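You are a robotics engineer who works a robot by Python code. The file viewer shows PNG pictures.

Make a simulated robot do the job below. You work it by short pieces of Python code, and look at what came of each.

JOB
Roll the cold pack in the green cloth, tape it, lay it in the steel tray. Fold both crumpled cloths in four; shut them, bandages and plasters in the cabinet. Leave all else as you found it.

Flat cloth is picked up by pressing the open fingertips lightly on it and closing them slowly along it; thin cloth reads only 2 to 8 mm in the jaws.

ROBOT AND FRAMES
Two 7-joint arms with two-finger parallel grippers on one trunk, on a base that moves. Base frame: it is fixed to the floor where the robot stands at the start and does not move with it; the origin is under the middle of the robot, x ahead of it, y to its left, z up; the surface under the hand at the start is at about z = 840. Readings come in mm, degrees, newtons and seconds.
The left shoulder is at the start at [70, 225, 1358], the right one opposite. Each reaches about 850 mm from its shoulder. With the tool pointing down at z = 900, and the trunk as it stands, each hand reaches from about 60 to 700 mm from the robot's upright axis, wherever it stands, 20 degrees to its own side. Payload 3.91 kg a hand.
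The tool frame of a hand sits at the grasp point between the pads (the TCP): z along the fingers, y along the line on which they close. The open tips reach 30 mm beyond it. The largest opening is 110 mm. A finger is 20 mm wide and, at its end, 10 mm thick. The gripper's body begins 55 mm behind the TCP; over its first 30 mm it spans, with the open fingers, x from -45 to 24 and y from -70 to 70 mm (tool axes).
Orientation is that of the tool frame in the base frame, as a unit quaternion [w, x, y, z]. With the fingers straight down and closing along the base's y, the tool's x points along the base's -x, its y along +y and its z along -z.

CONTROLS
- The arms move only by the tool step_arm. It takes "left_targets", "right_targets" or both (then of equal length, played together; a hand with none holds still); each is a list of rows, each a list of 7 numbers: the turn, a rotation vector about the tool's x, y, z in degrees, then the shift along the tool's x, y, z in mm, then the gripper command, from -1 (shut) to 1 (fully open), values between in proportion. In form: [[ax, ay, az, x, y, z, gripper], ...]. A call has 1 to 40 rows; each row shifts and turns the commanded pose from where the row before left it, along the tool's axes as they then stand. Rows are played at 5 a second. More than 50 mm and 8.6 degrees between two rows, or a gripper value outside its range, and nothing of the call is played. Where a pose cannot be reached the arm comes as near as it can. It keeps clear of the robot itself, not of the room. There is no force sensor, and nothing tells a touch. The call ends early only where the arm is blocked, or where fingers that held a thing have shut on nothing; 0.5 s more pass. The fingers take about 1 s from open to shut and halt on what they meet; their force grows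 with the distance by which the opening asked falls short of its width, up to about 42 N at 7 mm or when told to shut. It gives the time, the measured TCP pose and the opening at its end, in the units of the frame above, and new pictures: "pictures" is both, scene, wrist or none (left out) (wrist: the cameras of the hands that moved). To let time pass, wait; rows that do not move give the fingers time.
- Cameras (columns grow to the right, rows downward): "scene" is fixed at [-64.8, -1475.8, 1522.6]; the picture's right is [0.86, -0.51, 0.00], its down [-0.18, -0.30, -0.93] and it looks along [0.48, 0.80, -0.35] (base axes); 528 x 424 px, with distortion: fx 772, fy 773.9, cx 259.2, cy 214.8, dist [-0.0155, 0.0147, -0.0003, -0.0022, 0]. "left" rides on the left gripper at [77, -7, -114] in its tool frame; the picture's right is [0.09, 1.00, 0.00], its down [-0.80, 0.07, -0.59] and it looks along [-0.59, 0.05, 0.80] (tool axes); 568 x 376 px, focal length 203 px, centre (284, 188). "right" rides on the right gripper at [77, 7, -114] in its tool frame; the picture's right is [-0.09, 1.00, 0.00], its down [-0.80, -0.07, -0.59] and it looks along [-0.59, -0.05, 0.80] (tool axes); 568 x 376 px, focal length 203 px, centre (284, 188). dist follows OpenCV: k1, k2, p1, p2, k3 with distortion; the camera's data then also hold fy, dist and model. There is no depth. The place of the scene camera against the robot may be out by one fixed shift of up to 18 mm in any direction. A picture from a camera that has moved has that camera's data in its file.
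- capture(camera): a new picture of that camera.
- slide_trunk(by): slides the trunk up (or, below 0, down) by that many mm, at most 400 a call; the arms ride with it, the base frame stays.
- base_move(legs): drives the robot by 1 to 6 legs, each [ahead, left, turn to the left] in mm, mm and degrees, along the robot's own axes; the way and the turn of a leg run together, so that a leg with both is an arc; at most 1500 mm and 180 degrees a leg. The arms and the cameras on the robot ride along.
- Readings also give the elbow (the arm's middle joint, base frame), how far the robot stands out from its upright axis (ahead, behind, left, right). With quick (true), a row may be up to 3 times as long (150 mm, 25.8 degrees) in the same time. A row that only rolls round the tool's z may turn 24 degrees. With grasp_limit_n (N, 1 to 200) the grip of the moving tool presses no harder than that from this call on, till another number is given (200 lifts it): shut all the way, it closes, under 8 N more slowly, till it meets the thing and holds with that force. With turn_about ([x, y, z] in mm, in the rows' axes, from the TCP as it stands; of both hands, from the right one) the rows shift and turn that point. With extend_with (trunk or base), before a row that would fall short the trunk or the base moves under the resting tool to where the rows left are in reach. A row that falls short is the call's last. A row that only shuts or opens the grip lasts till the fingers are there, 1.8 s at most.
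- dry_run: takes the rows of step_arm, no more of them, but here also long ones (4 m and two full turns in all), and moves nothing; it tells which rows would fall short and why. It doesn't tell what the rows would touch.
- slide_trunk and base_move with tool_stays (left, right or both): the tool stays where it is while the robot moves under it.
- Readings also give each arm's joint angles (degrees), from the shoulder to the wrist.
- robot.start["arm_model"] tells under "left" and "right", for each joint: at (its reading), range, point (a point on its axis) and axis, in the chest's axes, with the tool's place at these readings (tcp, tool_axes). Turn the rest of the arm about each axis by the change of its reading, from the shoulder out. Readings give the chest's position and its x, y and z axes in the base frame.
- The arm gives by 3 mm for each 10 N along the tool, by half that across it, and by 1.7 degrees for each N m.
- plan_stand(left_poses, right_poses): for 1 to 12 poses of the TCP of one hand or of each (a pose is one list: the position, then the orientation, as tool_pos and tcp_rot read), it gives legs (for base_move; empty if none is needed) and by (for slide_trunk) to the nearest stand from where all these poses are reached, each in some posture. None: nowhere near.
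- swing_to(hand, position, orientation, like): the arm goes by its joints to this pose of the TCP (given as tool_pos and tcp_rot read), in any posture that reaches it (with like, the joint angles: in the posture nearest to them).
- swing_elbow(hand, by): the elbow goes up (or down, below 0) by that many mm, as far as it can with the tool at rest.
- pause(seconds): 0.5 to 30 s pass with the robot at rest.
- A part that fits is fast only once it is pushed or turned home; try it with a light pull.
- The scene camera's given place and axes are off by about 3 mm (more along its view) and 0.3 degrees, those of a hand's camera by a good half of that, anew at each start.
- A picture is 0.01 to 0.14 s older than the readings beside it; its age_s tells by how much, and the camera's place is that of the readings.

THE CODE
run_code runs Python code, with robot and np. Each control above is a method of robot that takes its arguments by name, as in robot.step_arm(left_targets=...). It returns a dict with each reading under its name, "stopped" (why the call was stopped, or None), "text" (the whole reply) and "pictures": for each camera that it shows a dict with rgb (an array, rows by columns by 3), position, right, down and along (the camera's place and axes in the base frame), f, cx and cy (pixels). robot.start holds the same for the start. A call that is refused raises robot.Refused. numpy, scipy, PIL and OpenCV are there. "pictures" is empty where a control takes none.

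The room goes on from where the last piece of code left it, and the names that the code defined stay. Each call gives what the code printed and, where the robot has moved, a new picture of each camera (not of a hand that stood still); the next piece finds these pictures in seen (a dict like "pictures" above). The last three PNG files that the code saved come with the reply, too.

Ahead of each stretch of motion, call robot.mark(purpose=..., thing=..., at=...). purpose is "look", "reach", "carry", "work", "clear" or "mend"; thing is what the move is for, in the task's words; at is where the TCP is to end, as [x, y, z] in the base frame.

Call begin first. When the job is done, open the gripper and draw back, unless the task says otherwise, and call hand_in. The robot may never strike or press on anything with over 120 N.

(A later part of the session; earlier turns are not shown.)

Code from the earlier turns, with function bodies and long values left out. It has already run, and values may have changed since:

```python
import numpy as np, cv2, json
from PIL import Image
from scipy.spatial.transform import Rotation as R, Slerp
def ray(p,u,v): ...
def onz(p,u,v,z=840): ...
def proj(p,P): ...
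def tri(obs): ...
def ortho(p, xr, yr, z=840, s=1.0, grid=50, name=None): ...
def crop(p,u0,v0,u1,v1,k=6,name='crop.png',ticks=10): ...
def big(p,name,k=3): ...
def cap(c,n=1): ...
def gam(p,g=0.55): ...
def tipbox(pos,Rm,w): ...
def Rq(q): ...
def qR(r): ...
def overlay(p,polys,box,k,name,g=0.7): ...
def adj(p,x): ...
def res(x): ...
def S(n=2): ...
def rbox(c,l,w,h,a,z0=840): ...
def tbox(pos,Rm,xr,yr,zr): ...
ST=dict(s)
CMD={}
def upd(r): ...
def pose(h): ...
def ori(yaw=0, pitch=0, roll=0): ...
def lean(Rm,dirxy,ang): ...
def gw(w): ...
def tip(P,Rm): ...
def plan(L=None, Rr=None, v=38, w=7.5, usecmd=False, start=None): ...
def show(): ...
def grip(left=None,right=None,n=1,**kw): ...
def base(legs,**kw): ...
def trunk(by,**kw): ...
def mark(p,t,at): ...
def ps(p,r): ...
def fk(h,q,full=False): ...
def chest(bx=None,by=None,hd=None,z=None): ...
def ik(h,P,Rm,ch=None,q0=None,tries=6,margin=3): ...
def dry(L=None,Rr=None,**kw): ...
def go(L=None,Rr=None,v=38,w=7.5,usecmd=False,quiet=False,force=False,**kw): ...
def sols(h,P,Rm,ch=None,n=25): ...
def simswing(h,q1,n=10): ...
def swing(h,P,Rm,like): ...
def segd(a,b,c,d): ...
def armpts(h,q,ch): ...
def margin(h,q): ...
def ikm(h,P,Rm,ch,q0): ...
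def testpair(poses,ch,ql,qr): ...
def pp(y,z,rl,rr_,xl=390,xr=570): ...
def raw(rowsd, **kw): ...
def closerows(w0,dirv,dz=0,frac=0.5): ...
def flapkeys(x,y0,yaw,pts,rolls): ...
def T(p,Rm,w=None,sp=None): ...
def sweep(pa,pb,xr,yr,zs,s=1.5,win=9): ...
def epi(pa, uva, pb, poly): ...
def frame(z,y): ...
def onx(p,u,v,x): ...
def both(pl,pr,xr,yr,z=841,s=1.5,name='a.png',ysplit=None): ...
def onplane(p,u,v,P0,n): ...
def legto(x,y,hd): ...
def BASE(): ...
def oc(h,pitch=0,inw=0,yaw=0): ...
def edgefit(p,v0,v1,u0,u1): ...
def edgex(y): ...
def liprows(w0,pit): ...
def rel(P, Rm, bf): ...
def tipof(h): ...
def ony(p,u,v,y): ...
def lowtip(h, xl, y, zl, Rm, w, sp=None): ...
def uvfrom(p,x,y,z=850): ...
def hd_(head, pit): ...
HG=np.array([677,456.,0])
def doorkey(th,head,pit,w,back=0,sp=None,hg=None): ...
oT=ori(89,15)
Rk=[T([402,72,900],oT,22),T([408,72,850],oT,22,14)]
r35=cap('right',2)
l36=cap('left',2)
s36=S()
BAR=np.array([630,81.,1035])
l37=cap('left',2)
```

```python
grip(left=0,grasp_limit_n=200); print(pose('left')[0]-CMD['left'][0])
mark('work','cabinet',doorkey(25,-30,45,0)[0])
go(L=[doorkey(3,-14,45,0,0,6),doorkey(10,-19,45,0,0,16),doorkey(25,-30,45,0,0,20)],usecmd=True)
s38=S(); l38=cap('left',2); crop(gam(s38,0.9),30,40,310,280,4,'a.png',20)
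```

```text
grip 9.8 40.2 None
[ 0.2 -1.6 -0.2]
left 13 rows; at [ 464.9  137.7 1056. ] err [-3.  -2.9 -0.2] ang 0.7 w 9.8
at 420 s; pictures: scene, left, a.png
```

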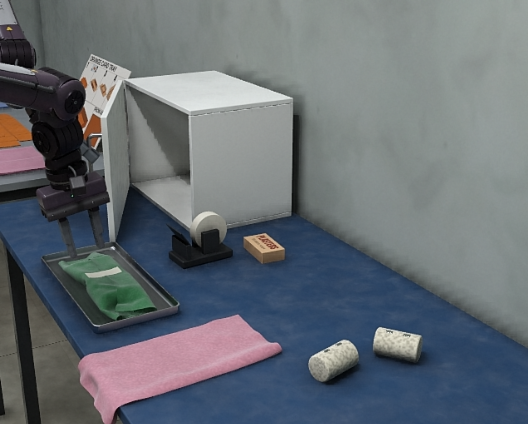

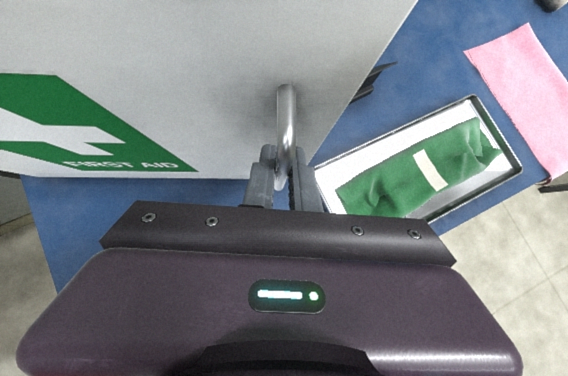

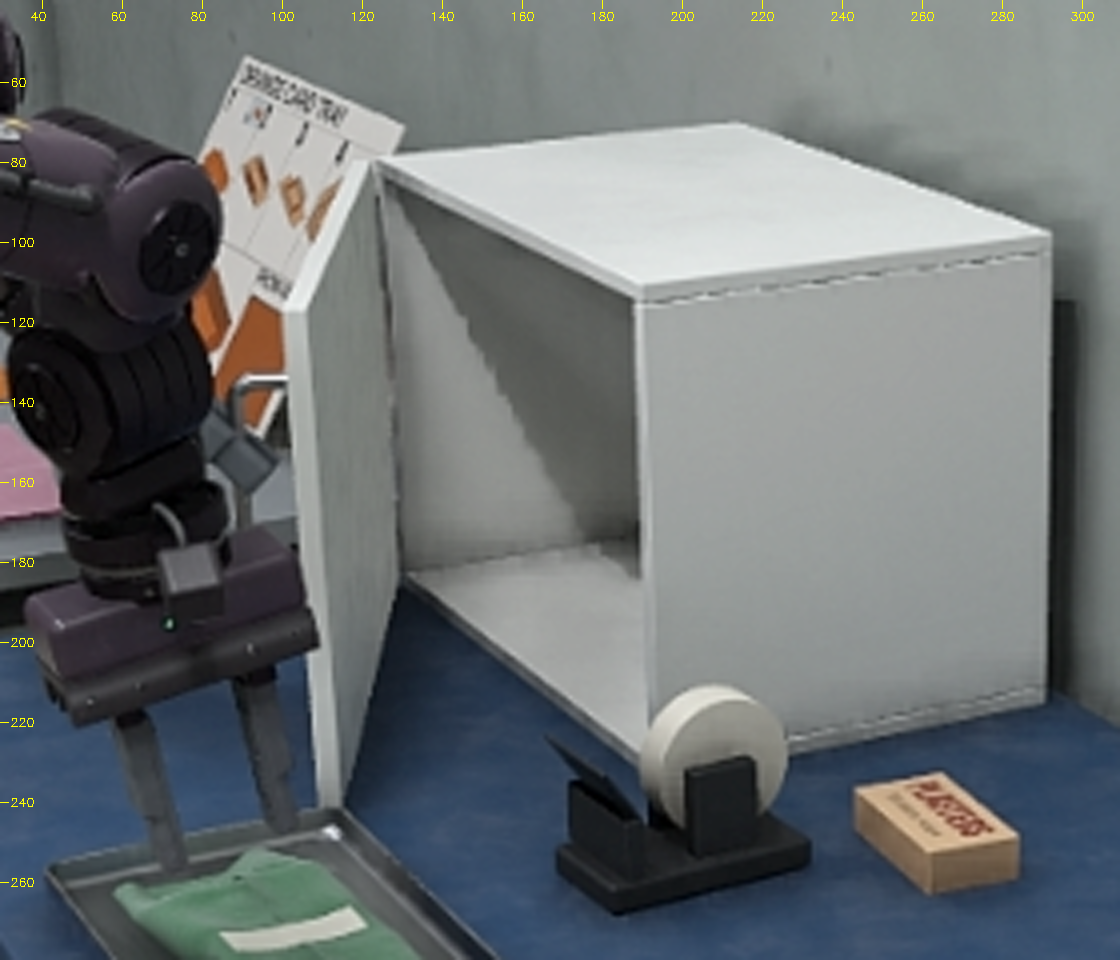

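```python
print(HG, BAR)
print(ST.keys())
show(ST) if False else None
print(pose('left'), CMD['left'])
```

```text
[677. 456.   0.] [ 630.   81. 1035.]
dict_keys(['stopped', 'text', 'clock', 'left_tool_pos', 'left_tcp_rot', 'left_grip_width', 'left_joint angles', 'left_elbow', 'right_tool_pos', 'right_tcp_rot', 'right_grip_width', 'right_joint angles', 'right_elbow', 'trunk travel left (down, up)', 'robot x, y, heading', 'stands out', 'chest position', 'chest axes', 'pictures', 'arm_model', 'left hand out of reach, approached as far as the arm can', "left joints allow a turn about the tool's z of", "right joints allow a turn about the tool's z of", 'taken', 'cut short'])
(array([ 464.9,  137.7, 1056. ]), Rotation.from_matrix(array([[ 0.6, -0.5,  0.6],
                            [-0.4, -0.9, -0.4],
                            [ 0.7,  0. , -0.7]]))) (array([ 467.9,  140.6, 1056.2]), Rotation.from_matrix(array([[ 0.6, -0.5,  0.6],
                            [-0.4, -0.9, -0.4],
                            [ 0.7,  0. , -0.7]])))
at 420 s; pictures: none, as the robot has not moved
```

```python
ps=cap('scene',4); pl=cap('left',3); pr=cap('right',3)
show()
```

```text
left [ 464.9  137.7 1056. ] z [0.61, -0.36, -0.7] y [-0.51, -0.86, 0.0] w 9.8 q [107.0, 20.0, -130.0, 122.0, -27.0, -43.0, -37.0] el [358.0, 469.0, 1431.0]
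right [ 324.7 -240.  1012.2] z [0.15, -0.01, -0.99] y [-0.99, 0.01, -0.15] w 40.2 q [80.0, 104.0, -102.0, 131.0, -64.0, -16.0, 25.0] el [49.0, -373.0, 1365.0]
base [18.3, 143.2, 1.7] chest [21.2, 143.5, 1359.1] t 420.4
at 420 s; pictures: none, as the robot has not moved
```

```python
ps=S(4)
Image.fromarray(cv2.resize(ps['rgb'],None,fx=2.5,fy=2.5,interpolation=cv2.INTER_CUBIC)).save('a.png')
Image.fromarray(cv2.resize(pl['rgb'],None,fx=2.2,fy=2.2,interpolation=cv2.INTER_CUBIC)).save('b.png')
Image.fromarray(cv2.resize(pr['rgb'],None,fx=2.2,fy=2.2,interpolation=cv2.INTER_CUBIC)).save('c.png')
```

```text
at 420 s; pictures: a.png, b.png, c.png
```

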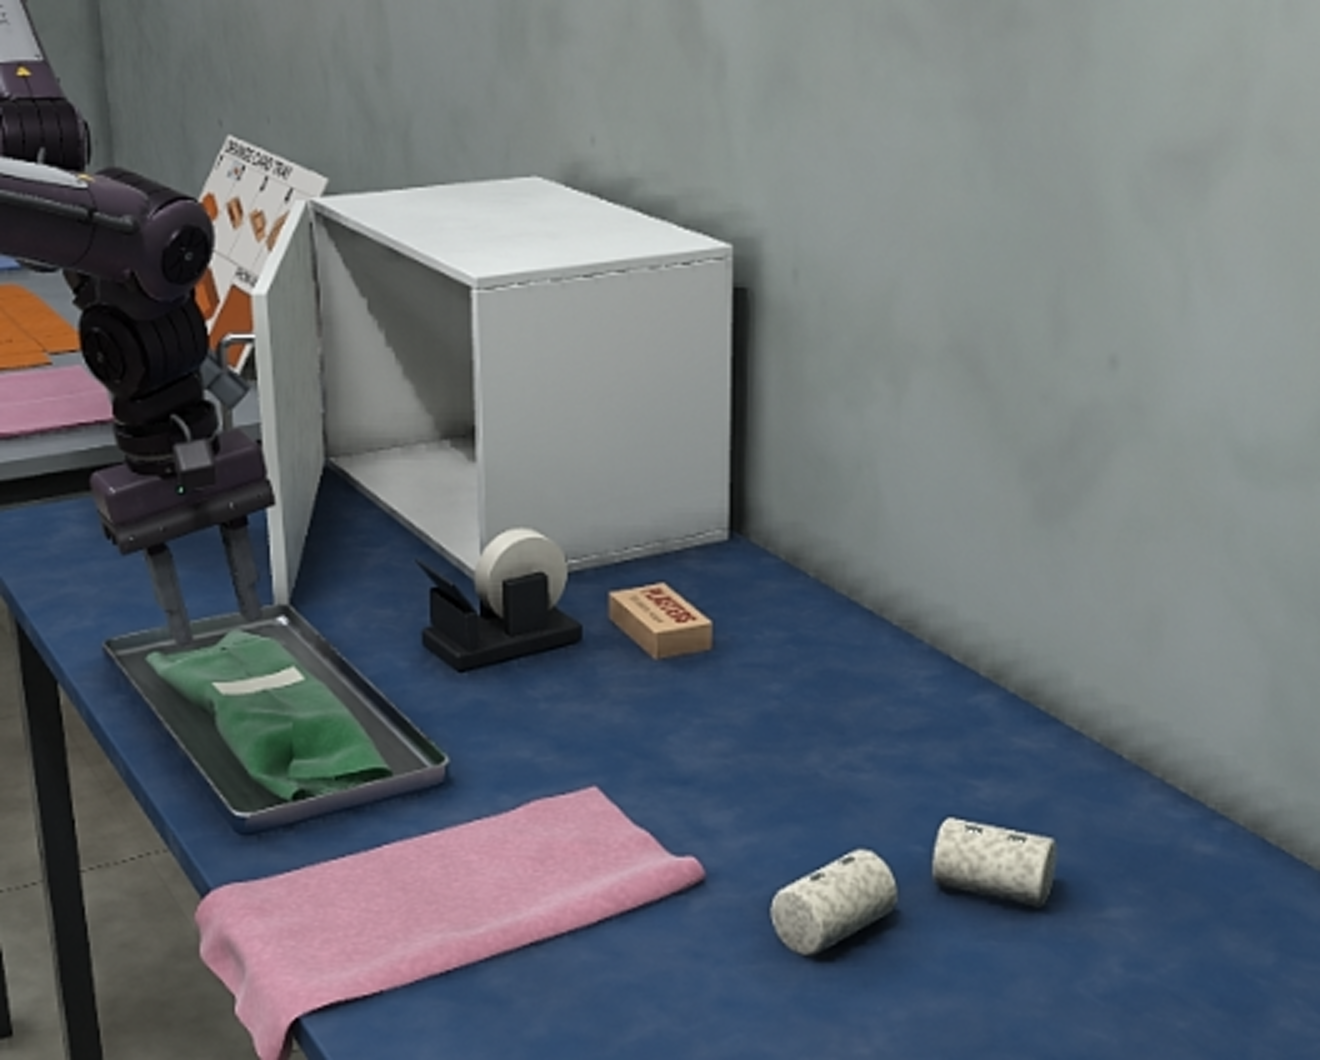

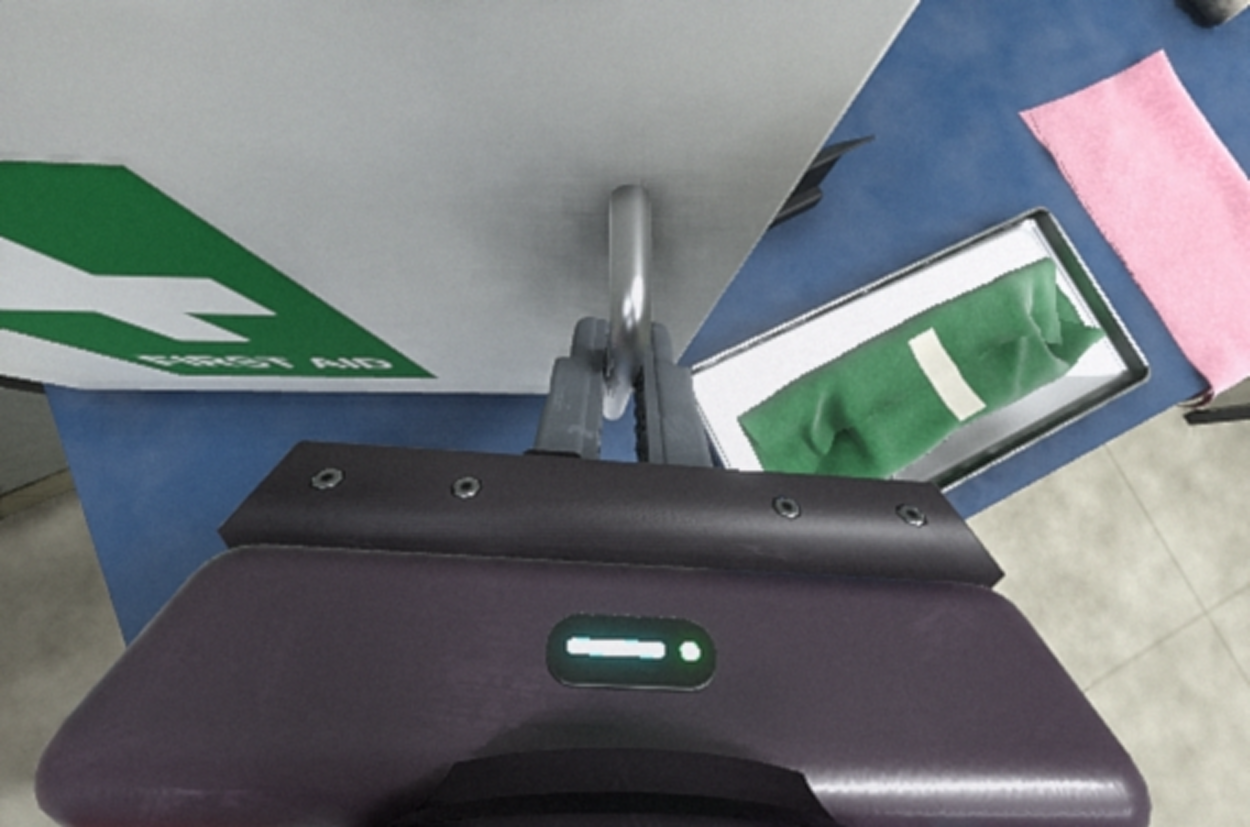

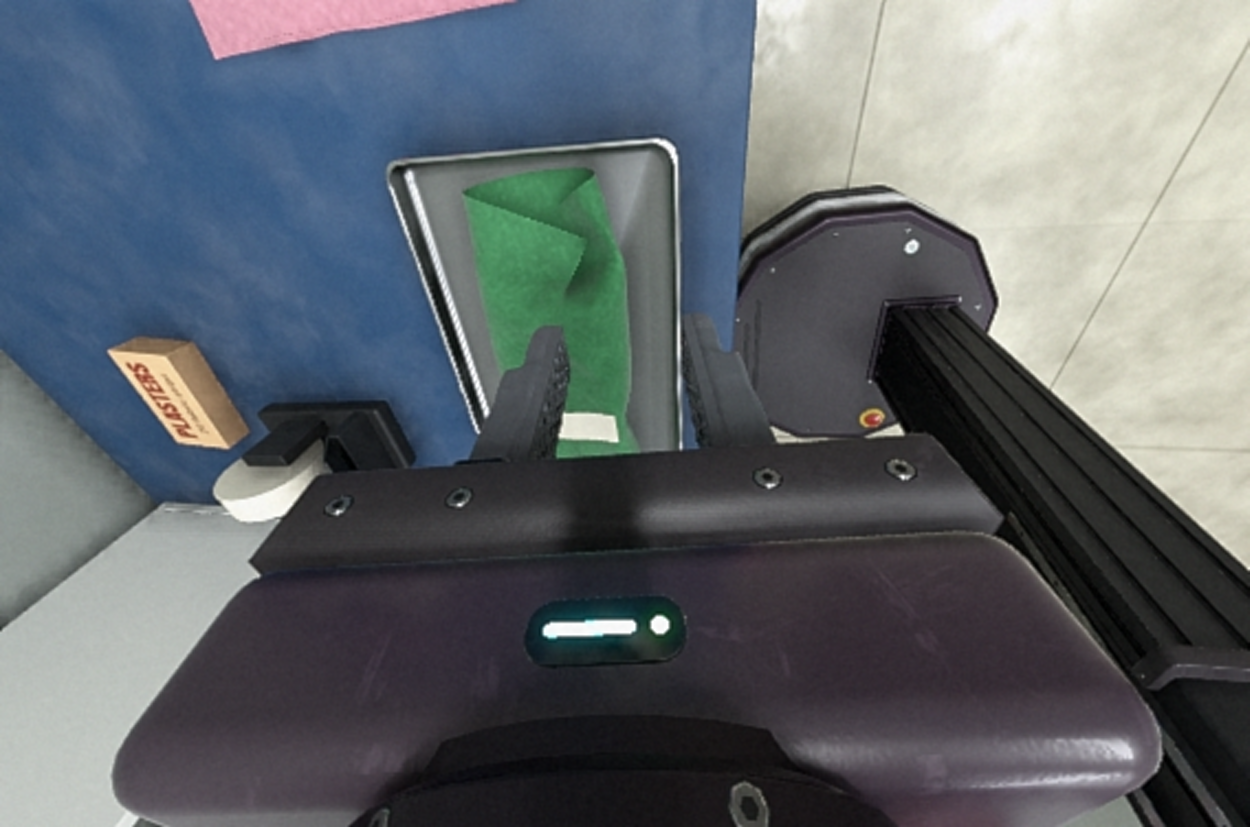

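```python
crop(pl,0,140,130,220,9,'a.png')
crop(ps,95,60,215,260,6,'b.png')
for uv in [(34,176.3),(100,177.3),(200,178),(245,178)]:
    print(uv,onz(pl,*uv,847))
```

```text
(34, 176.3) [677.2 465.5 847. ]
(100, 177.3) [631.6 376.1 847. ]
(200, 178) [560.4 233.3 847. ]
(245, 178) [527.4 165.9 847. ]
at 420 s; pictures: a.png, b.png
```

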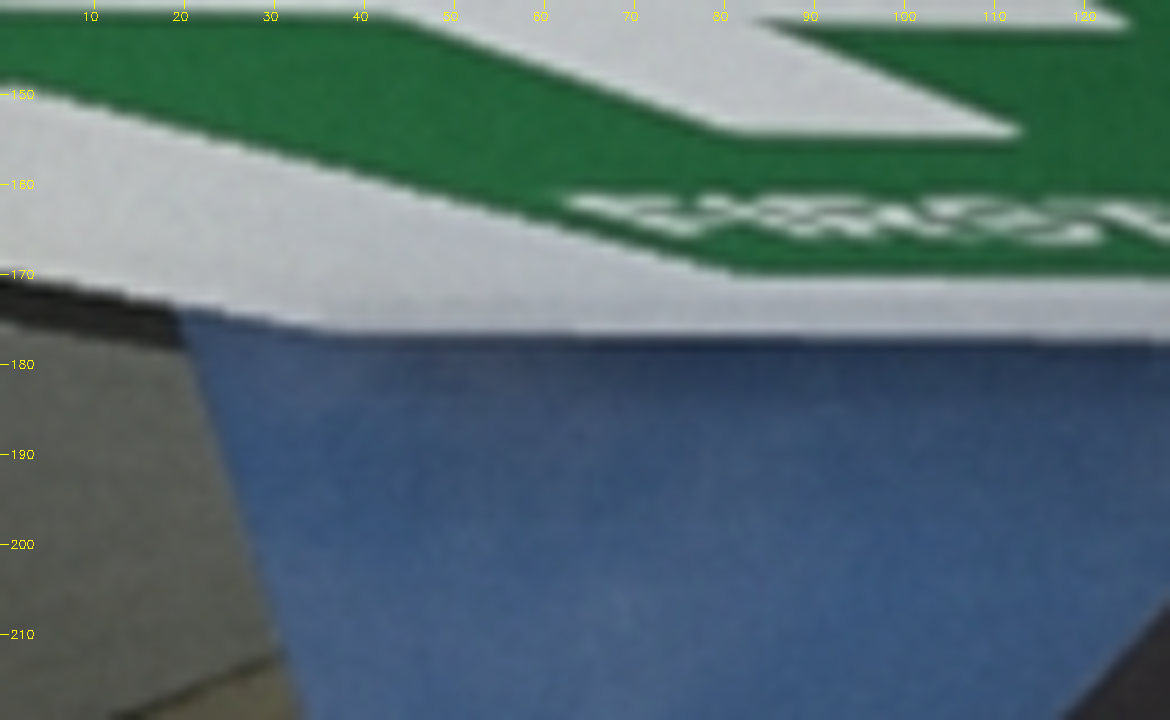

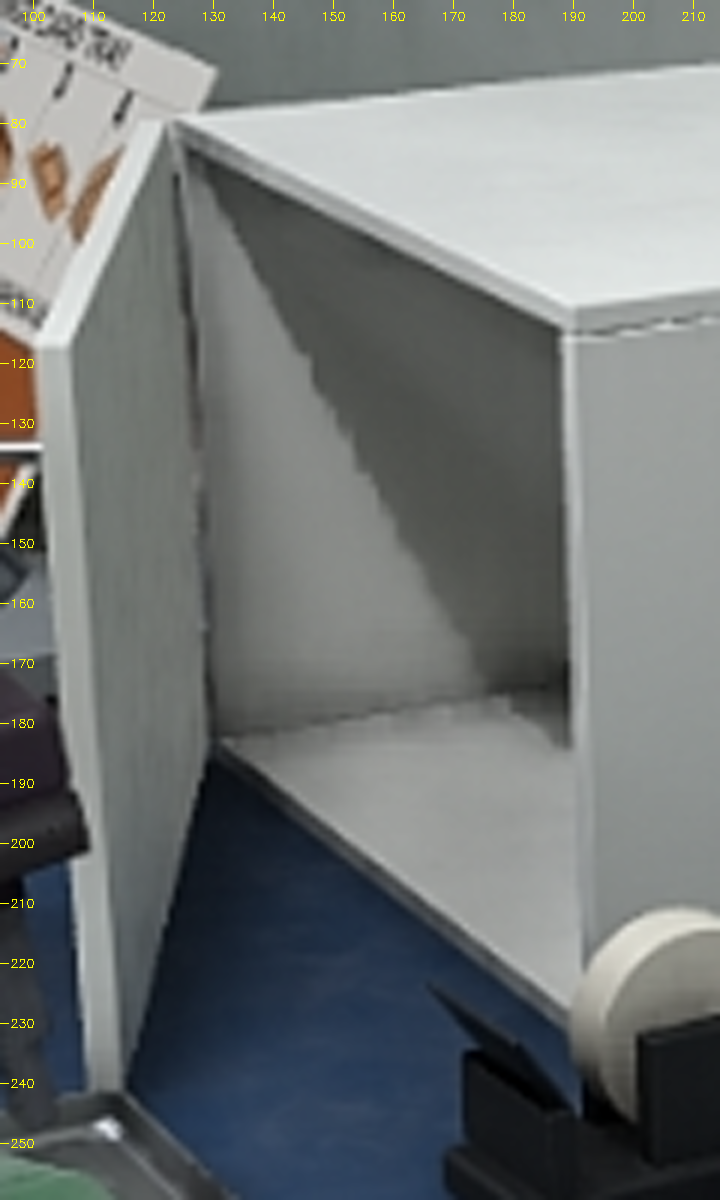

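```python
for th,hd in [(90,-55),(100,-55),(110,-55)]:
    HG=np.array([669.,459,0])
    ks=[doorkey(t,np.interp(t,[25,th],[-30,hd]),45,0) for t in np.linspace(25,th,8)[1:]]
    dry(L=ks,usecmd=True)
```

```text
13 rows: left hand would fall short: row 6, 7, 8, 9, 10 (row 6: joint 4 at its end (1 is at the shoulder); short by 34.0 mm and 2.0 degrees; another posture of the arm reaches the last pose; with extend_with the robot looks for a place from which the rows are in reach)
15 rows: left hand would fall short: row 5, 6, 7, 8, 9, 10, 11 (row 5: joint 4 at its end (1 is at the shoulder); short by 23.0 mm and 1.0 degrees; another posture of the arm reaches the last pose; with extend_with the robot looks for a place from which the rows are in reach)
17 rows: left hand would fall short: row 5, 6, 7, 8, 9, 10, 11, 12, 13 (row 5: joint 4 at its end (1 is at the shoulder); short by 22.0 mm and 1.0 degrees; another posture of the arm reaches the last pose; with extend_with the robot looks for a place from which the rows are in reach)
at 420 s; pictures: scene
```

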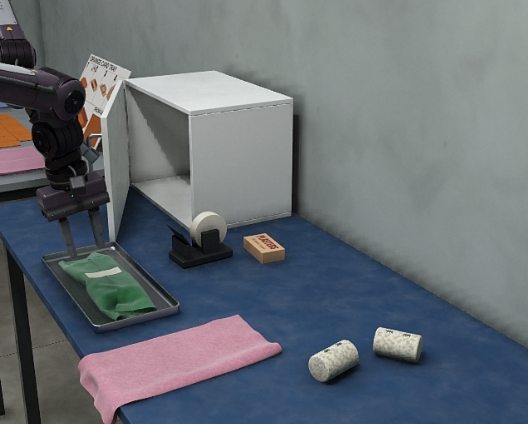

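```python
print(ST['trunk travel left (down, up)'],ST['stands out'])
def doorclear(pts,th):
    u=np.array([-np.sin(np.radians(th)),-np.cos(np.radians(th))]); best=1e9
    for a,b in zip(pts[:-1],pts[1:]):
        for t in np.linspace(0,1,20):
            P=a+(b-a)*t; s=np.clip((P[:2]-[675,455])@u,0,415); Q=np.r_[np.array([675,455])+u*s,min(P[2],1137)]
            best=min(best,np.linalg.norm(P-Q))
    return round(best)
for inw in (10,15):
  for bf in [(100,250,0,1358),(100,180,0,1358),(150,200,5,1400)]:
    ch=chest(*bf); ql=[60,40,-60,90,0,0,0]; qr=[60,40,-60,90,0,0,0]
    ql=np.array(ST['left_joint angles']); qr=np.array(ST['right_joint angles'])
    print('inw',inw,bf)
    for (x,z,pit) in [(560,1040,75),(860,1010,78),(790,920,65),(715,858,50)]:
        RL=oc('left',pit,inw,-1); RR=oc('right',pit,inw,-1)
        el,ql=ikm('left',tip([x,250+60,z],RL),RL,ch,ql); er,qr=ikm('right',tip([x,250-60,z],RR),RR,ch,qr)
        a=armpts('left',ql,ch); b=armpts('right',qr,ch)
        print('  ',round(el,1),ql.round(),a[1].round(),'door',[doorclear(a,t) for t in (90,100,110)],round(er,1),qr.round(),b[1].round())
```

```text
[-854.0, 86.0] [480.0, 260.0, 380.0, 590.0]
inw 10 (100, 250, 0, 1358)
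   0.0 [  89.   15. -135.  122.  -65.  -99.  107.] [ 463.  537. 1337.] door [101, 130, 155] 0.0 [  8.  36. -76. 121.  65. -29. -78.] [ 213. -138. 1109.]
   0.0 [  76.   17. -129.   63.   24.  -39.   19.] [ 450.  547. 1276.] door [6, 24, 43] 0.0 [ 36.  14. -56.  63.  22. -18. -48.] [ 353.  -32. 1126.]
   0.0 [  71.   21. -127.   71.   17.  -40.   21.] [ 438.  563. 1255.] door [1, 10, 36] 0.0 [ 27.  17. -56.  70.  18. -26. -46.] [ 315.  -49. 1105.]
   0.0 [  68.   25. -123.   79.    3.  -39.   27.] [ 427.  582. 1245.] door [5, 4, 32] 0.0 [ 20.  20. -53.  78.   9. -36. -41.] [ 282.  -67. 1094.]
inw 10 (100, 180, 0, 1358)
   0.0 [ 29.  57. -97. 126.  66. -31. -58.] [ 255.  643. 1198.] door [2, 8, 43] 0.0 [  84.   10. -127.  116.  -40.  -97.   77.] [ 466.  -86. 1316.]
   0.0 [ 47.  30. -77.  67.  22. -19. -24.] [ 370.  537. 1178.] door [3, 8, 44] 0.0 [  75.    5. -128.   56.   16.  -45.   26.] [ 458.  -59. 1271.]
   0.0 [ 41.  34. -78.  74.  16. -24. -21.] [ 343.  555. 1165.] door [2, 1, 31] 0.0 [  70.    9. -125.   63.    9.  -46.   29.] [ 448.  -76. 1246.]
   0.0 [ 36.  39. -77.  82.   3. -31. -14.] [ 320.  575. 1162.] door [0, 3, 22] 0.0 [  66.   13. -119.   71.   -5.  -44.   33.] [ 437.  -98. 1229.]
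inw 10 (150, 200, 5, 1400)
   0.0 [  83.   11. -144.  120.  -67. -108.  116.] [ 488.  500. 1347.] door [103, 142, 169] 0.0 [  73.   15. -131.  118.  -43. -110.   83.] [ 523.  -57. 1305.]
   0.0 [  69.   19. -129.   65.   34.  -35.   10.] [ 459.  533. 1287.] door [10, 29, 48] 0.0 [  69.   17. -129.   68.   33.  -51.   12.] [ 514.  -71. 1288.]
   0.0 [  64.   22. -127.   70.   27.  -36.   11.] [ 441.  547. 1264.] door [2, 17, 44] 0.0 [  62.   19. -125.   72.   26.  -51.   16.] [ 497.  -82. 1258.]
   0.0 [  61.   26. -124.   78.   14.  -36.   17.] [ 428.  565. 1258.] door [0, 12, 42] 0.0 [  57.   23. -118.   78.   12.  -49.   21.] [ 479. -103. 1239.]
inw 15 (100, 250, 0, 1358)
   0.0 [ 30.  47. -98. 123.  66. -33. -61.] [ 280.  677. 1167.] door [5, 2, 5] 0.0 [ 21.  43. -88. 122.  64. -32. -67.] [ 255. -169. 1143.]
   0.0 [ 48.  23. -77.  63.  21. -17. -26.] [ 383.  573. 1170.] door [3, 1, 12] 0.0 [ 42.  20. -68.  63.  20. -17. -34.] [ 371.  -62. 1152.]
   0.0 [ 41.  27. -78.  71.  15. -23. -22.] [ 355.  591. 1153.] door [3, 3, 3] 0.0 [ 35.  24. -68.  70.  15. -23. -31.] [ 339.  -81. 1133.]
   0.0 [ 36.  31. -76.  78.   3. -30. -15.] [ 332.  611. 1146.] door [3, 4, 2] 0.0 [ 29.  28. -66.  78.   4. -32. -24.] [ 312. -100. 1124.]
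inw 15 (100, 180, 0, 1358)
   0.0 [  47.   60. -116.  126.   65.  -30.  -47.] [ 285.  653. 1238.] door [4, 14, 52] 0.0 [ 15.  27. -82. 115.  65. -31. -78.] [ 244. -169. 1094.]
   0.0 [ 57.  33. -95.  66.  24. -16. -10.] [ 391.  549. 1215.] door [1, 9, 38] 0.0 [ 39.   7. -59.  56.  22. -16. -46.] [ 369.  -66. 1134.]
   0.0 [ 53.  37. -97.  73.  18. -20.  -6.] [ 370.  566. 1203.] door [1, 0, 29] 0.0 [ 31.  10. -60.  64.  18. -23. -44.] [ 332.  -84. 1108.]
   0.0 [ 50.  41. -96.  81.   5. -24.   1.] [ 353.  585. 1203.] door [2, 0, 24] 0.0 [ 23.  13. -57.  72.   8. -34. -40.] [ 299. -101. 1092.]
inw 15 (150, 200, 5, 1400)
   0.0 [  28.   52. -105.  121.   65.  -22.  -56.] [ 273.  658. 1220.] door [3, 14, 46] 0.0 [  75.   14. -133.  118.  -55. -109.   96.] [ 525.  -53. 1311.]
   0.0 [ 46.  25. -85.  65.  26. -13. -23.] [ 393.  556. 1207.] door [2, 4, 34] 0.0 [  69.   20. -129.   68.   36.  -44.   10.] [ 511.  -83. 1287.]
   0.0 [ 40.  29. -87.  70.  21. -18. -20.] [ 366.  570. 1193.] door [3, 1, 25] 0.0 [  63.   21. -127.   72.   29.  -44.   14.] [ 496.  -92. 1260.]
   0.0 [ 37.  33. -86.  78.   9. -24. -14.] [ 345.  588. 1190.] door [2, 0, 19] 0.0 [  58.   25. -121.   79.   15.  -43.   20.] [ 481. -111. 1245.]
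at 420 s; pictures: none, as the robot has not moved
```

```python
HG=np.array([669.,459,0])
ths=[25,40,55,70,85,98,110]
for hs,ps_ in [([-30,-40,-52,-63,-72,-75,-75],[45]*7),([-30,-40,-52,-63,-70,-68,-62],[45]*7),([-30,-40,-52,-63,-70,-68,-62],[45,48,52,56,60,60,60]),([-30,-40,-52,-62,-64,-58,-52],[45,48,52,56,60,60,60]),([-30,-40,-52,-63,-72,-80,-88],[45,45,42,40,38,38,38])]:
    print(hs,ps_)
    dry(L=[doorkey(t,h,p,0) for t,h,p in list(zip(ths,hs,ps_))[1:]],usecmd=True)
```

```text
[-30, -40, -52, -63, -72, -75, -75] [45, 45, 45, 45, 45, 45, 45]
17 rows: left hand would fall short: row 15, 16, 17 (row 15: joint 1, 7 at its end (1 is at the shoulder); short by 34.0 mm and 0.0 degrees; another posture of the arm reaches the last pose; with extend_with the robot looks for a place from which the rows are in reach)
[-30, -40, -52, -63, -70, -68, -62] [45, 45, 45, 45, 45, 45, 45]
16 rows: every row is in reach
[-30, -40, -52, -63, -70, -68, -62] [45, 48, 52, 56, 60, 60, 60]
17 rows: left hand would fall short: row 14, 15 (row 14: joint 1, 7 at its end (1 is at the shoulder); short by 23.0 mm and 0.0 degrees; another posture of the arm reaches the last pose; with extend_with the robot looks for a place from which the rows are in reach)
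[-30, -40, -52, -62, -64, -58, -52] [45, 48, 52, 56, 60, 60, 60]
17 rows: every row is in reach
[-30, -40, -52, -63, -72, -80, -88] [45, 45, 42, 40, 38, 38, 38]
16 rows: left hand would fall short: row 14, 15, 16 (row 14: joint 1, 7 at its end (1 is at the shoulder); short by 28.0 mm and 3.0 degrees; another posture of the arm reaches the last pose; with extend_with the robot looks for a place from which the rows are in reach)
at 420 s; pictures: scene
```

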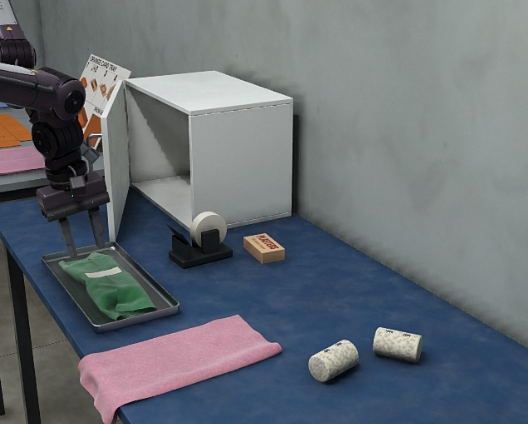

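```python
hs=[-30,-40,-52,-63,-70,-68,-62]
k=[doorkey(t,h,45,0) for t,h in zip(ths,hs)]
mark('work','cabinet door',k[3][0])
go(L=k[1:4],usecmd=True,v=32,grasp_limit_n=20); show()
```

```text
left 11 rows; at [ 297.   375.5 1055.8] err [ 0.7  0.9 -0.4] ang 0.5 w 9.8
left [ 297.   375.5 1055.8] z [0.32, -0.63, -0.7] y [-0.89, -0.45, -0.0] w 9.8 q [-48.0, 42.0, 38.0, 139.0, -72.0, 2.0, -144.0] el [-72.0, 580.0, 1203.0]
right [ 324.9 -239.5 1012.4] z [0.15, -0.01, -0.99] y [-0.99, 0.01, -0.15] w 40.2 q [80.0, 104.0, -102.0, 131.0, -64.0, -16.0, 25.0] el [49.0, -373.0, 1365.0]
base [18.3, 143.2, 1.7] chest [20.5, 146.2, 1358.7] t 425.9
at 426 s; pictures: scene, left
```

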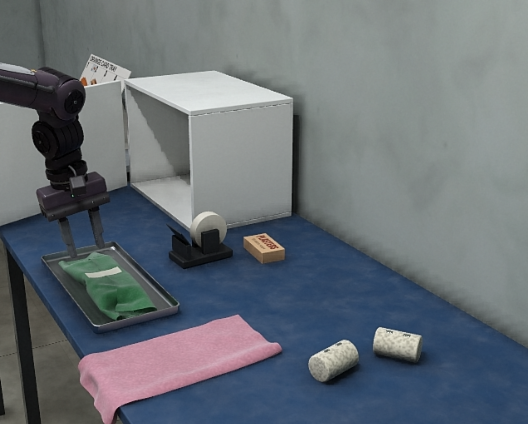

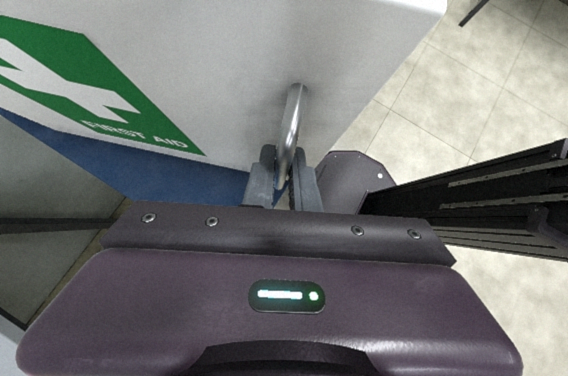

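```python
for z in (750,800,840): print(z,onz(ps,95,158,z),onz(ps,40,180,z))
for y in (800,900,1000,1100): print(y,ony(ps,92,55,y),ony(ps,131,72,y))
pl=cap('left',3); Image.fromarray(cv2.resize(pl['rgb'],None,fx=2.2,fy=2.2,interpolation=cv2.INTER_CUBIC)).save('b.png')
dry(L=k[4:],usecmd=True)
```

```text
750 [ 796.4 1059.5  750. ] [559.3 916.9 750. ]
800 [741.5 896.6 800. ] [519.6 763.1 800. ]
840 [697.6 766.3 840. ] [487.8 640.1 840. ]
800 [ 726.5  800.  1151.1] [ 848.4  800.  1087.6]
900 [ 760.9  900.  1134.5] [ 888.2  900.  1068.2]
1000 [ 795.4 1000.  1117.9] [ 928.  1000.  1048.9]
1100 [ 829.8 1100.  1101.3] [ 967.8 1100.  1029.5]
9 rows: every row is in reach
at 426 s; pictures: scene, b.png
```

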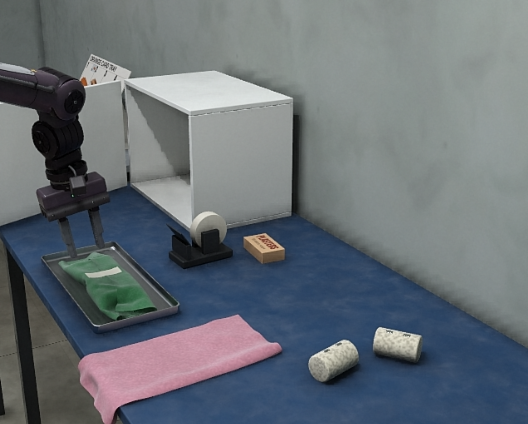

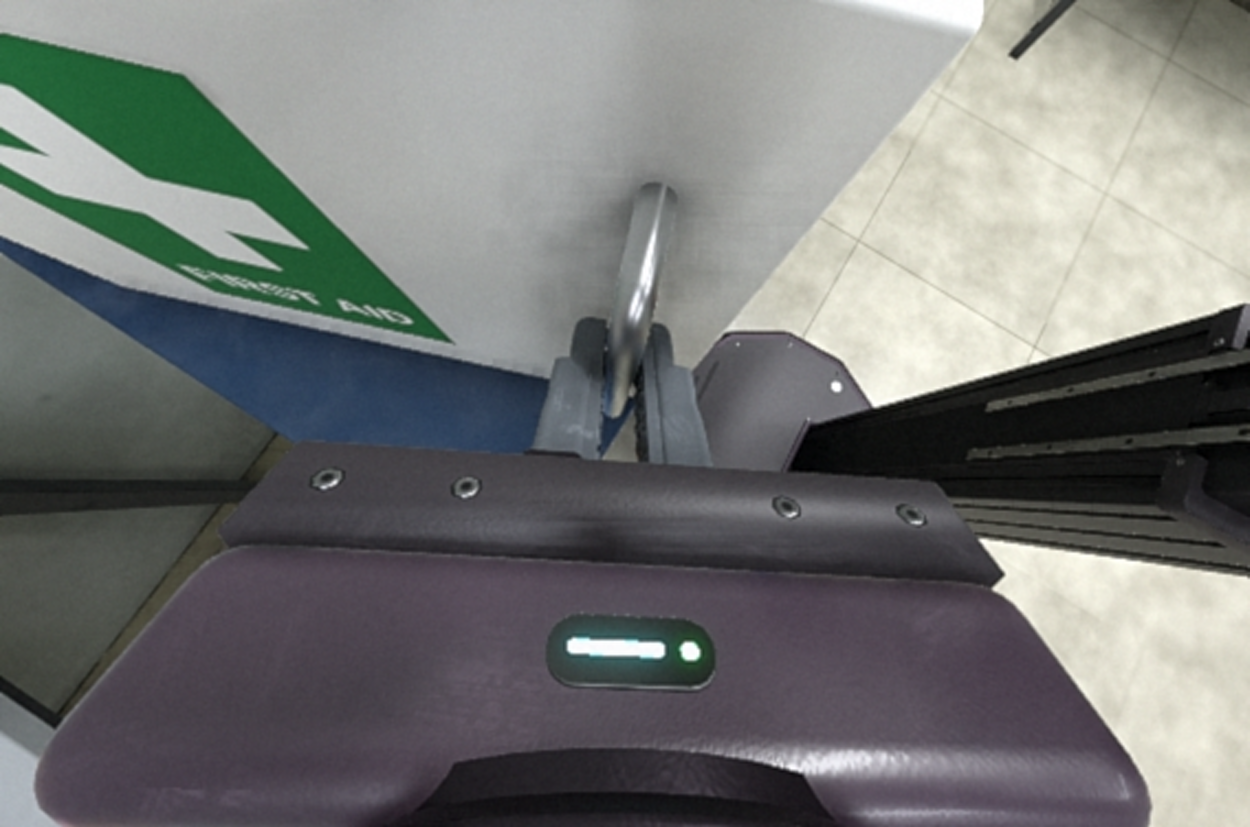

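```python
mark('work','cabinet door',k[5][0])
go(L=[k[4],doorkey(98,-68,45,0,sp=20)],usecmd=True,v=30,grasp_limit_n=9); show()
```

```text
left 9 rows; at [ 297.7  560.1 1055.5] err [ 1.   1.3 -0.7] ang 0.4 w 10.1
left [ 297.7  560.1 1055.5] z [0.27, -0.66, -0.7] y [-0.93, -0.37, -0.0] w 10.1 q [-59.0, 57.0, 56.0, 108.0, -80.0, 27.0, -169.0] el [-47.0, 632.0, 1273.0]
right [ 325.1 -238.7 1012.7] z [0.15, -0.01, -0.99] y [-0.99, 0.01, -0.15] w 40.2 q [80.0, 104.0, -102.0, 131.0, -64.0, -16.0, 25.0] el [49.0, -373.0, 1365.0]
base [18.3, 143.2, 1.7] chest [20.7, 147.2, 1359.1] t 428.1
at 428 s; pictures: scene, left
```

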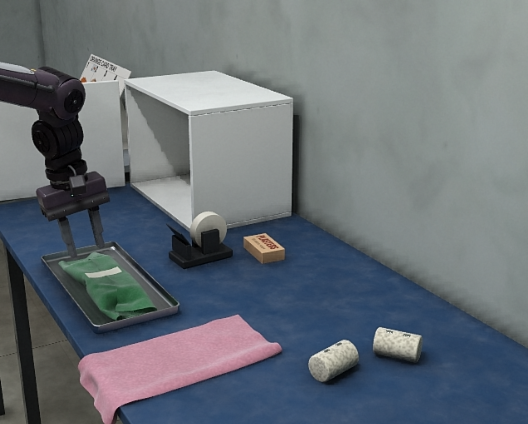

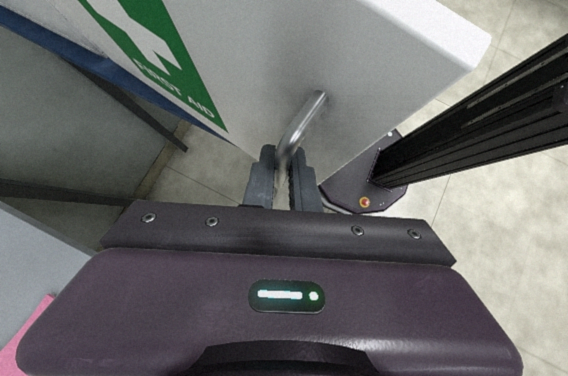

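```python
kk=doorkey(108,-63,45,0,sp=14)
mark('work','cabinet door',kk[0])
go(L=[kk],usecmd=True); show()
```

```text
left 6 rows; at [ 309.5  613.1 1054.5] err [-7.9 -8.  -1.7] ang 1.2 w 10.5
left [ 309.5  613.1 1054.5] z [0.3, -0.64, -0.7] y [-0.9, -0.44, 0.01] w 10.5 q [-58.0, 63.0, 55.0, 95.0, -81.0, 31.0, -172.0] el [-22.0, 646.0, 1286.0]
right [ 322.1 -241.3 1012.6] z [0.15, -0.01, -0.99] y [-0.99, 0.01, -0.15] w 40.2 q [80.0, 104.0, -102.0, 131.0, -64.0, -16.0, 25.0] el [50.0, -373.0, 1365.0]
base [18.0, 142.8, 1.7] chest [16.1, 142.4, 1359.2] t 429.8
at 430 s; pictures: scene, left
```

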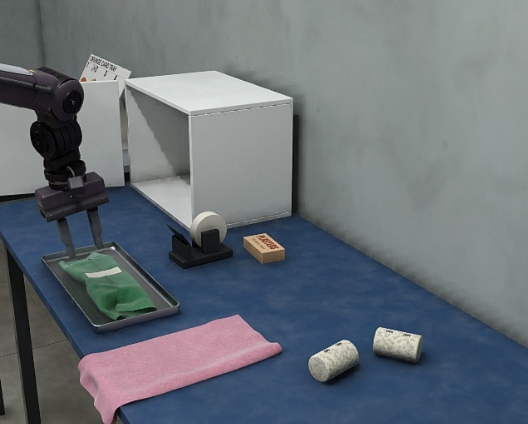

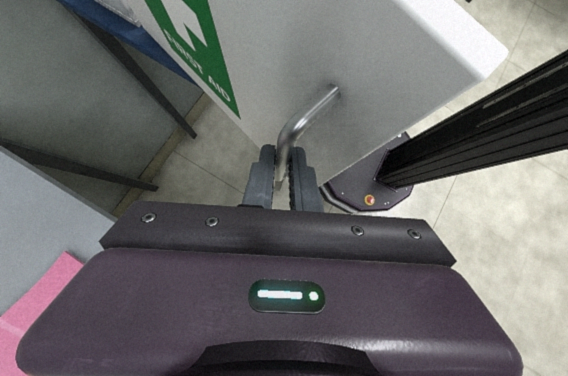

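```python
k1=doorkey(104,-63,45,0,sp=12); k2=doorkey(104,-63,45,30); k3=doorkey(104,-63,45,40,back=60)
mark('clear','cabinet door',k3[0])
go(L=[k1,k2,k3],usecmd=True,grasp_limit_n=25); show()
```

```text
Traceback (most recent call last):
  File "code184", line 3, in <module>
    go(L=[k1,k2,k3],usecmd=True,grasp_limit_n=25); show()
    ~~^^^^^^^^^^^^^^^^^^^^^^^^^^^^^^^^^^^^^^^^^^^
  File "code12", line 10, in go
    if 'every row is in reach' not in t and not force: raise RuntimeError('dry run (from row %d): '%i+t)
                                                       ^^^^^^^^^^^^^^^^^^^^^^^^^^^^^^^^^^^^^^^^^^^^^^^^^
RuntimeError: dry run (from row 0): left hand would fall short: row 7 (row 7: joint 1, 5, 7 at its end (1 is at the shoulder); short by 14.0 mm and 0.0 degrees; another posture of the arm reaches the last pose; with extend_with the robot looks for a place from which the rows are in reach)
at 431 s; pictures: scene
```

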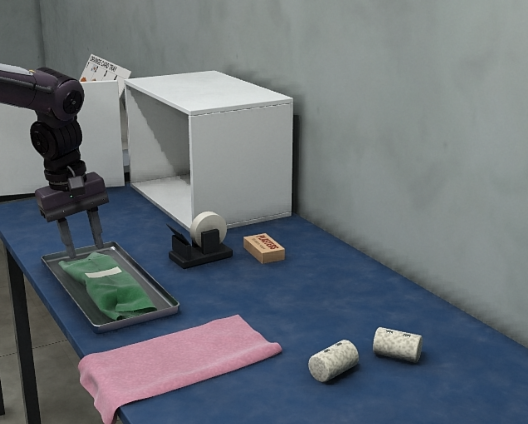

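```python
b=R.from_euler('z',-104,degrees=True).apply(BAR-HG)+HG
k3=T(b+[-22,36,12],hd_(-50,48),40)
print(b)
if dry(L=[k1,k2,k3],usecmd=True):
    mark('clear','cabinet door',k3[0])
    go(L=[k1,k2,k3],usecmd=True,grasp_limit_n=25); show()
```

```text
[ 311.7  588.3 1035. ]
7 rows: every row is in reach
left 7 rows; at [ 275.8  641.8 1064.9] err [ 0.5  0.4 -2.2] ang 0.0 w 39.9
left [ 275.8  641.8 1064.9] z [0.48, -0.57, -0.67] y [-0.77, -0.64, -0.0] w 39.9 q [-64.0, 50.0, 66.0, 100.0, -78.0, 31.0, -167.0] el [-81.0, 612.0, 1275.0]
right [ 325.1 -238.5 1012.8] z [0.15, -0.01, -0.99] y [-0.99, 0.01, -0.15] w 40.2 q [80.0, 104.0, -102.0, 131.0, -64.0, -16.0, 25.0] el [49.0, -373.0, 1365.0]
base [18.3, 143.2, 1.7] chest [20.2, 147.5, 1358.6] t 436.3
at 436 s; pictures: scene, left
```

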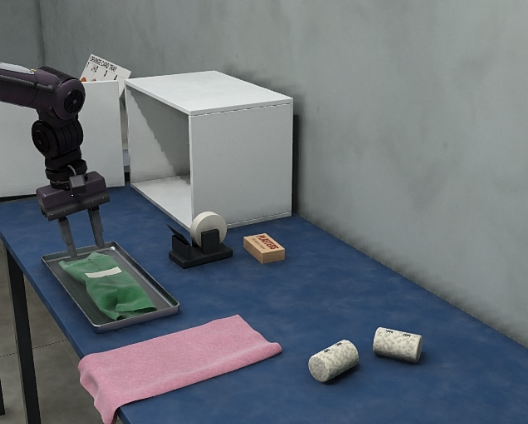

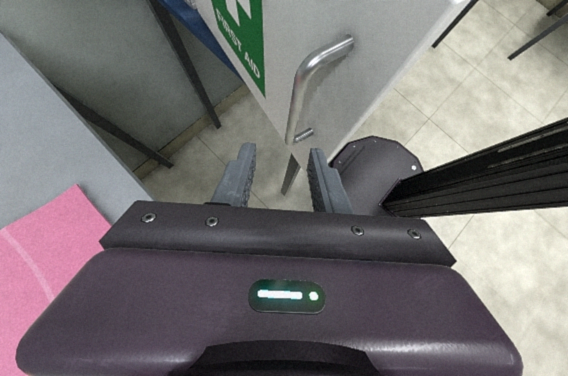

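```python
pl=cap('left',2)
for uv in [(435,46),(510,57),(550,12),(283,193),(217,127),(170,166)]: print(uv,onz(pl,*uv,0))
ortho(pl,(-900,900),(-1400,900),0,0.5,200,'a.png')
```

```text
(435, 46) [  300.7 -1128.8     0. ]
(510, 57) [ -168.  -1491.1     0. ]
(550, 12) [ -187.7 -2144.2     0. ]
(283, 193) [352.1 467.7   0. ]
(217, 127) [939.  450.8   0. ]
(170, 166) [947.  816.6   0. ]
at 436 s; pictures: a.png
```

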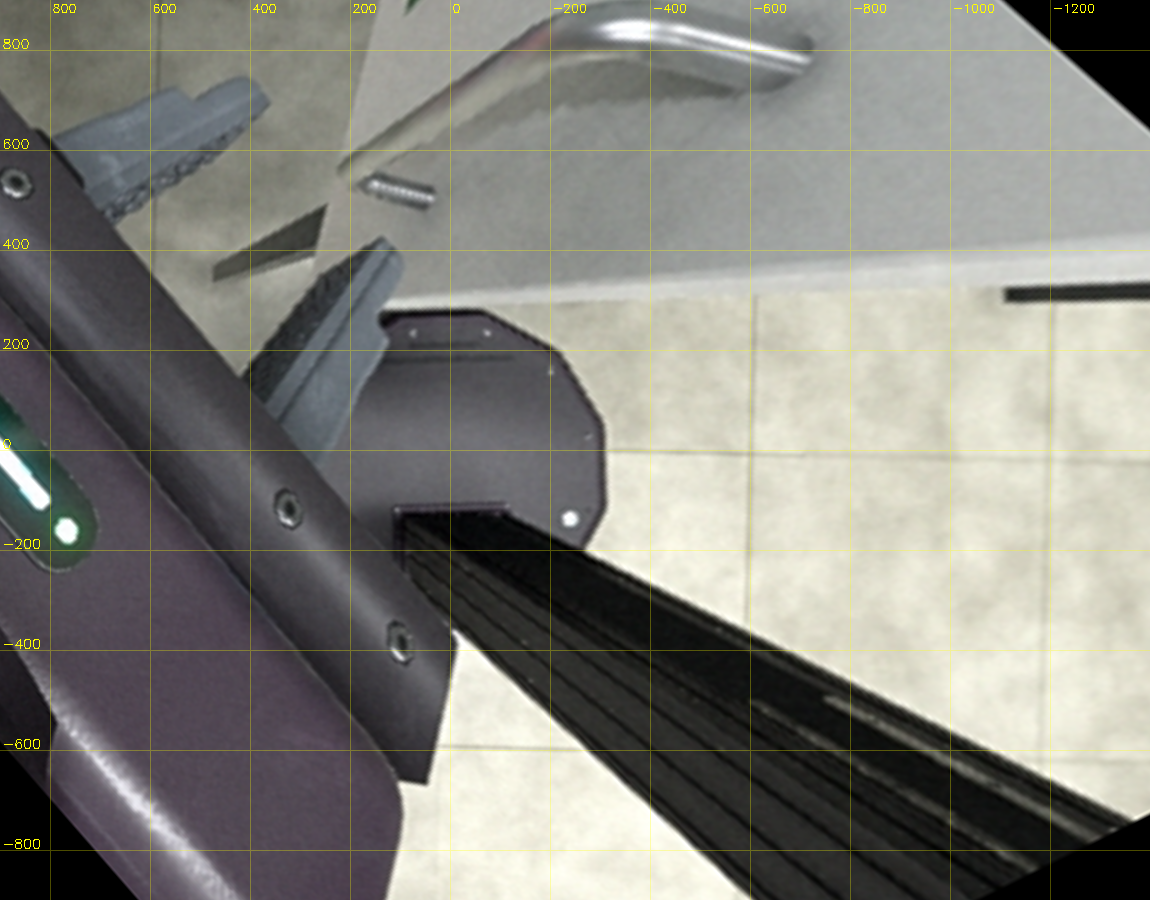

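```python
def legs_via(pts):
    keep=ST['robot x, y, heading']; out=[]
    for p in pts:
        out.append(legto(*p)); ST['robot x, y, heading']=list(p)
    ST['robot x, y, heading']=keep; return out
lg=legs_via([(-105,115,1.7),(-150,-435,-1)]); print(lg)
mark('reach','pink cloth',[200,-435,860])
base(lg); CMD['left']=pose('left'); CMD['right']=pose('right')
```

```text
[[-124.08231883592019, -24.529740159672464, 0.0], [-48.363373135509406, -549.7657176431219, -2.7]]
None
left [ 132.3   59.  1066.4] z [0.45, -0.59, -0.67] y [-0.8, -0.6, -0.0] w 39.9 q [-64.0, 50.0, 66.0, 100.0, -78.0, 31.0, -167.0] el [-225.0, 51.0, 1275.0]
right [ 135.6 -822.3 1011.8] z [0.15, -0.01, -0.99] y [-0.99, 0.07, -0.15] w 40.2 q [80.0, 104.0, -102.0, 131.0, -64.0, -16.0, 25.0] el [-146.0, -940.0, 1365.0]
base [-149.4, -418.9, -1.2] chest [-148.9, -422.4, 1358.6] t 440.3
at 440 s; pictures: scene, right, left
```

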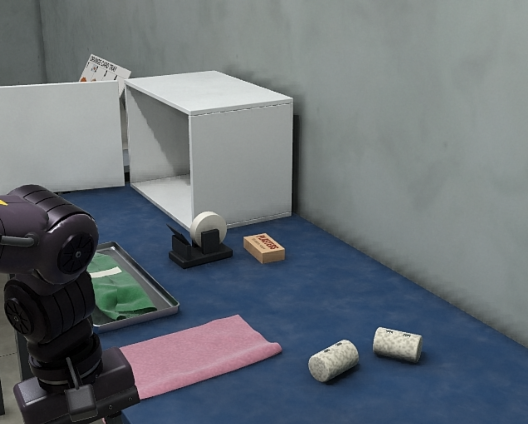

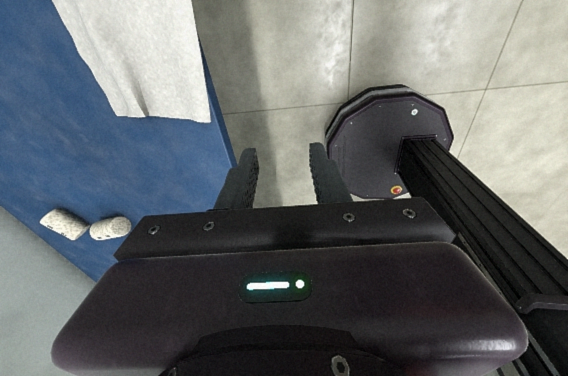

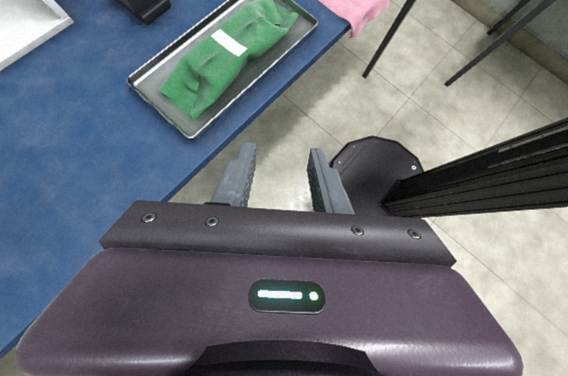

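```python
gL=oc('left',80,30,-1); gR=oc('right',80,30,-1); yc=-435
kL=[T([235,yc+150,930],oc('left',55,30,-1),70),T([223,yc+93,846],gL,80)]
kR=[T([235,yc-150,930],oc('right',55,30,-1),70),T([223,yc-93,846],gR,80)]
dry(L=kL,Rr=kR)
print(np.degrees((pose('left')[1].inv()*kL[0][1]).as_rotvec()))
```

```text
21 rows: every row is in reach
[  -2.5   21.7 -118.2]
at 440 s; pictures: scene
```

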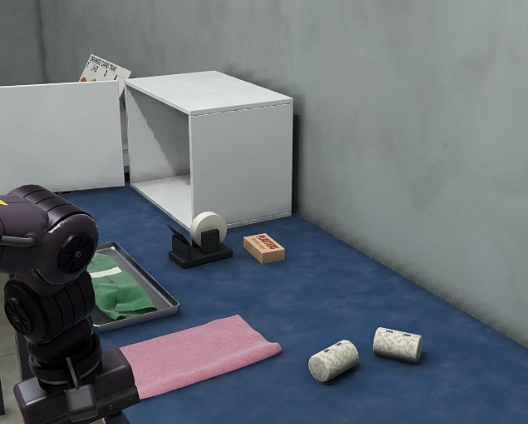

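```python
mark('reach','pink cloth',kL[-1][0])
go(L=kL,Rr=kR); show()
pl=cap('left',3); pr=cap('right',3)
Image.fromarray(cv2.resize(pl['rgb'],None,fx=2.2,fy=2.2,interpolation=cv2.INTER_CUBIC)).save('a.png')
Image.fromarray(cv2.resize(pr['rgb'],None,fx=2.2,fy=2.2,interpolation=cv2.INTER_CUBIC)).save('b.png')
```

```text
left 21 rows; at [ 198.  -325.1  850. ] err [ 0.3  1.5 -0.5] ang 0.2 w 80.8
right 21 rows; at [ 197.1 -541.3  850.3] err [-0.1  1.3 -0.2] ang 0.3 w 80.1
left [ 198.  -325.1  850. ] z [0.85, -0.51, -0.15] y [0.17, -0.0, 0.99] w 80.8 q [-35.0, -2.0, 5.0, 88.0, -38.0, 22.0, -106.0] el [-230.0, -201.0, 1101.0]
right [ 197.1 -541.3  850.3] z [0.86, 0.49, -0.15] y [-0.18, 0.0, -0.98] w 80.1 q [22.0, 40.0, -114.0, 81.0, 71.0, 1.0, -33.0] el [-7.0, -825.0, 1131.0]
base [-149.5, -418.9, -1.2] chest [-148.1, -419.8, 1358.9] t 445.8
at 446 s; pictures: scene, right, left, a.png, b.png
```

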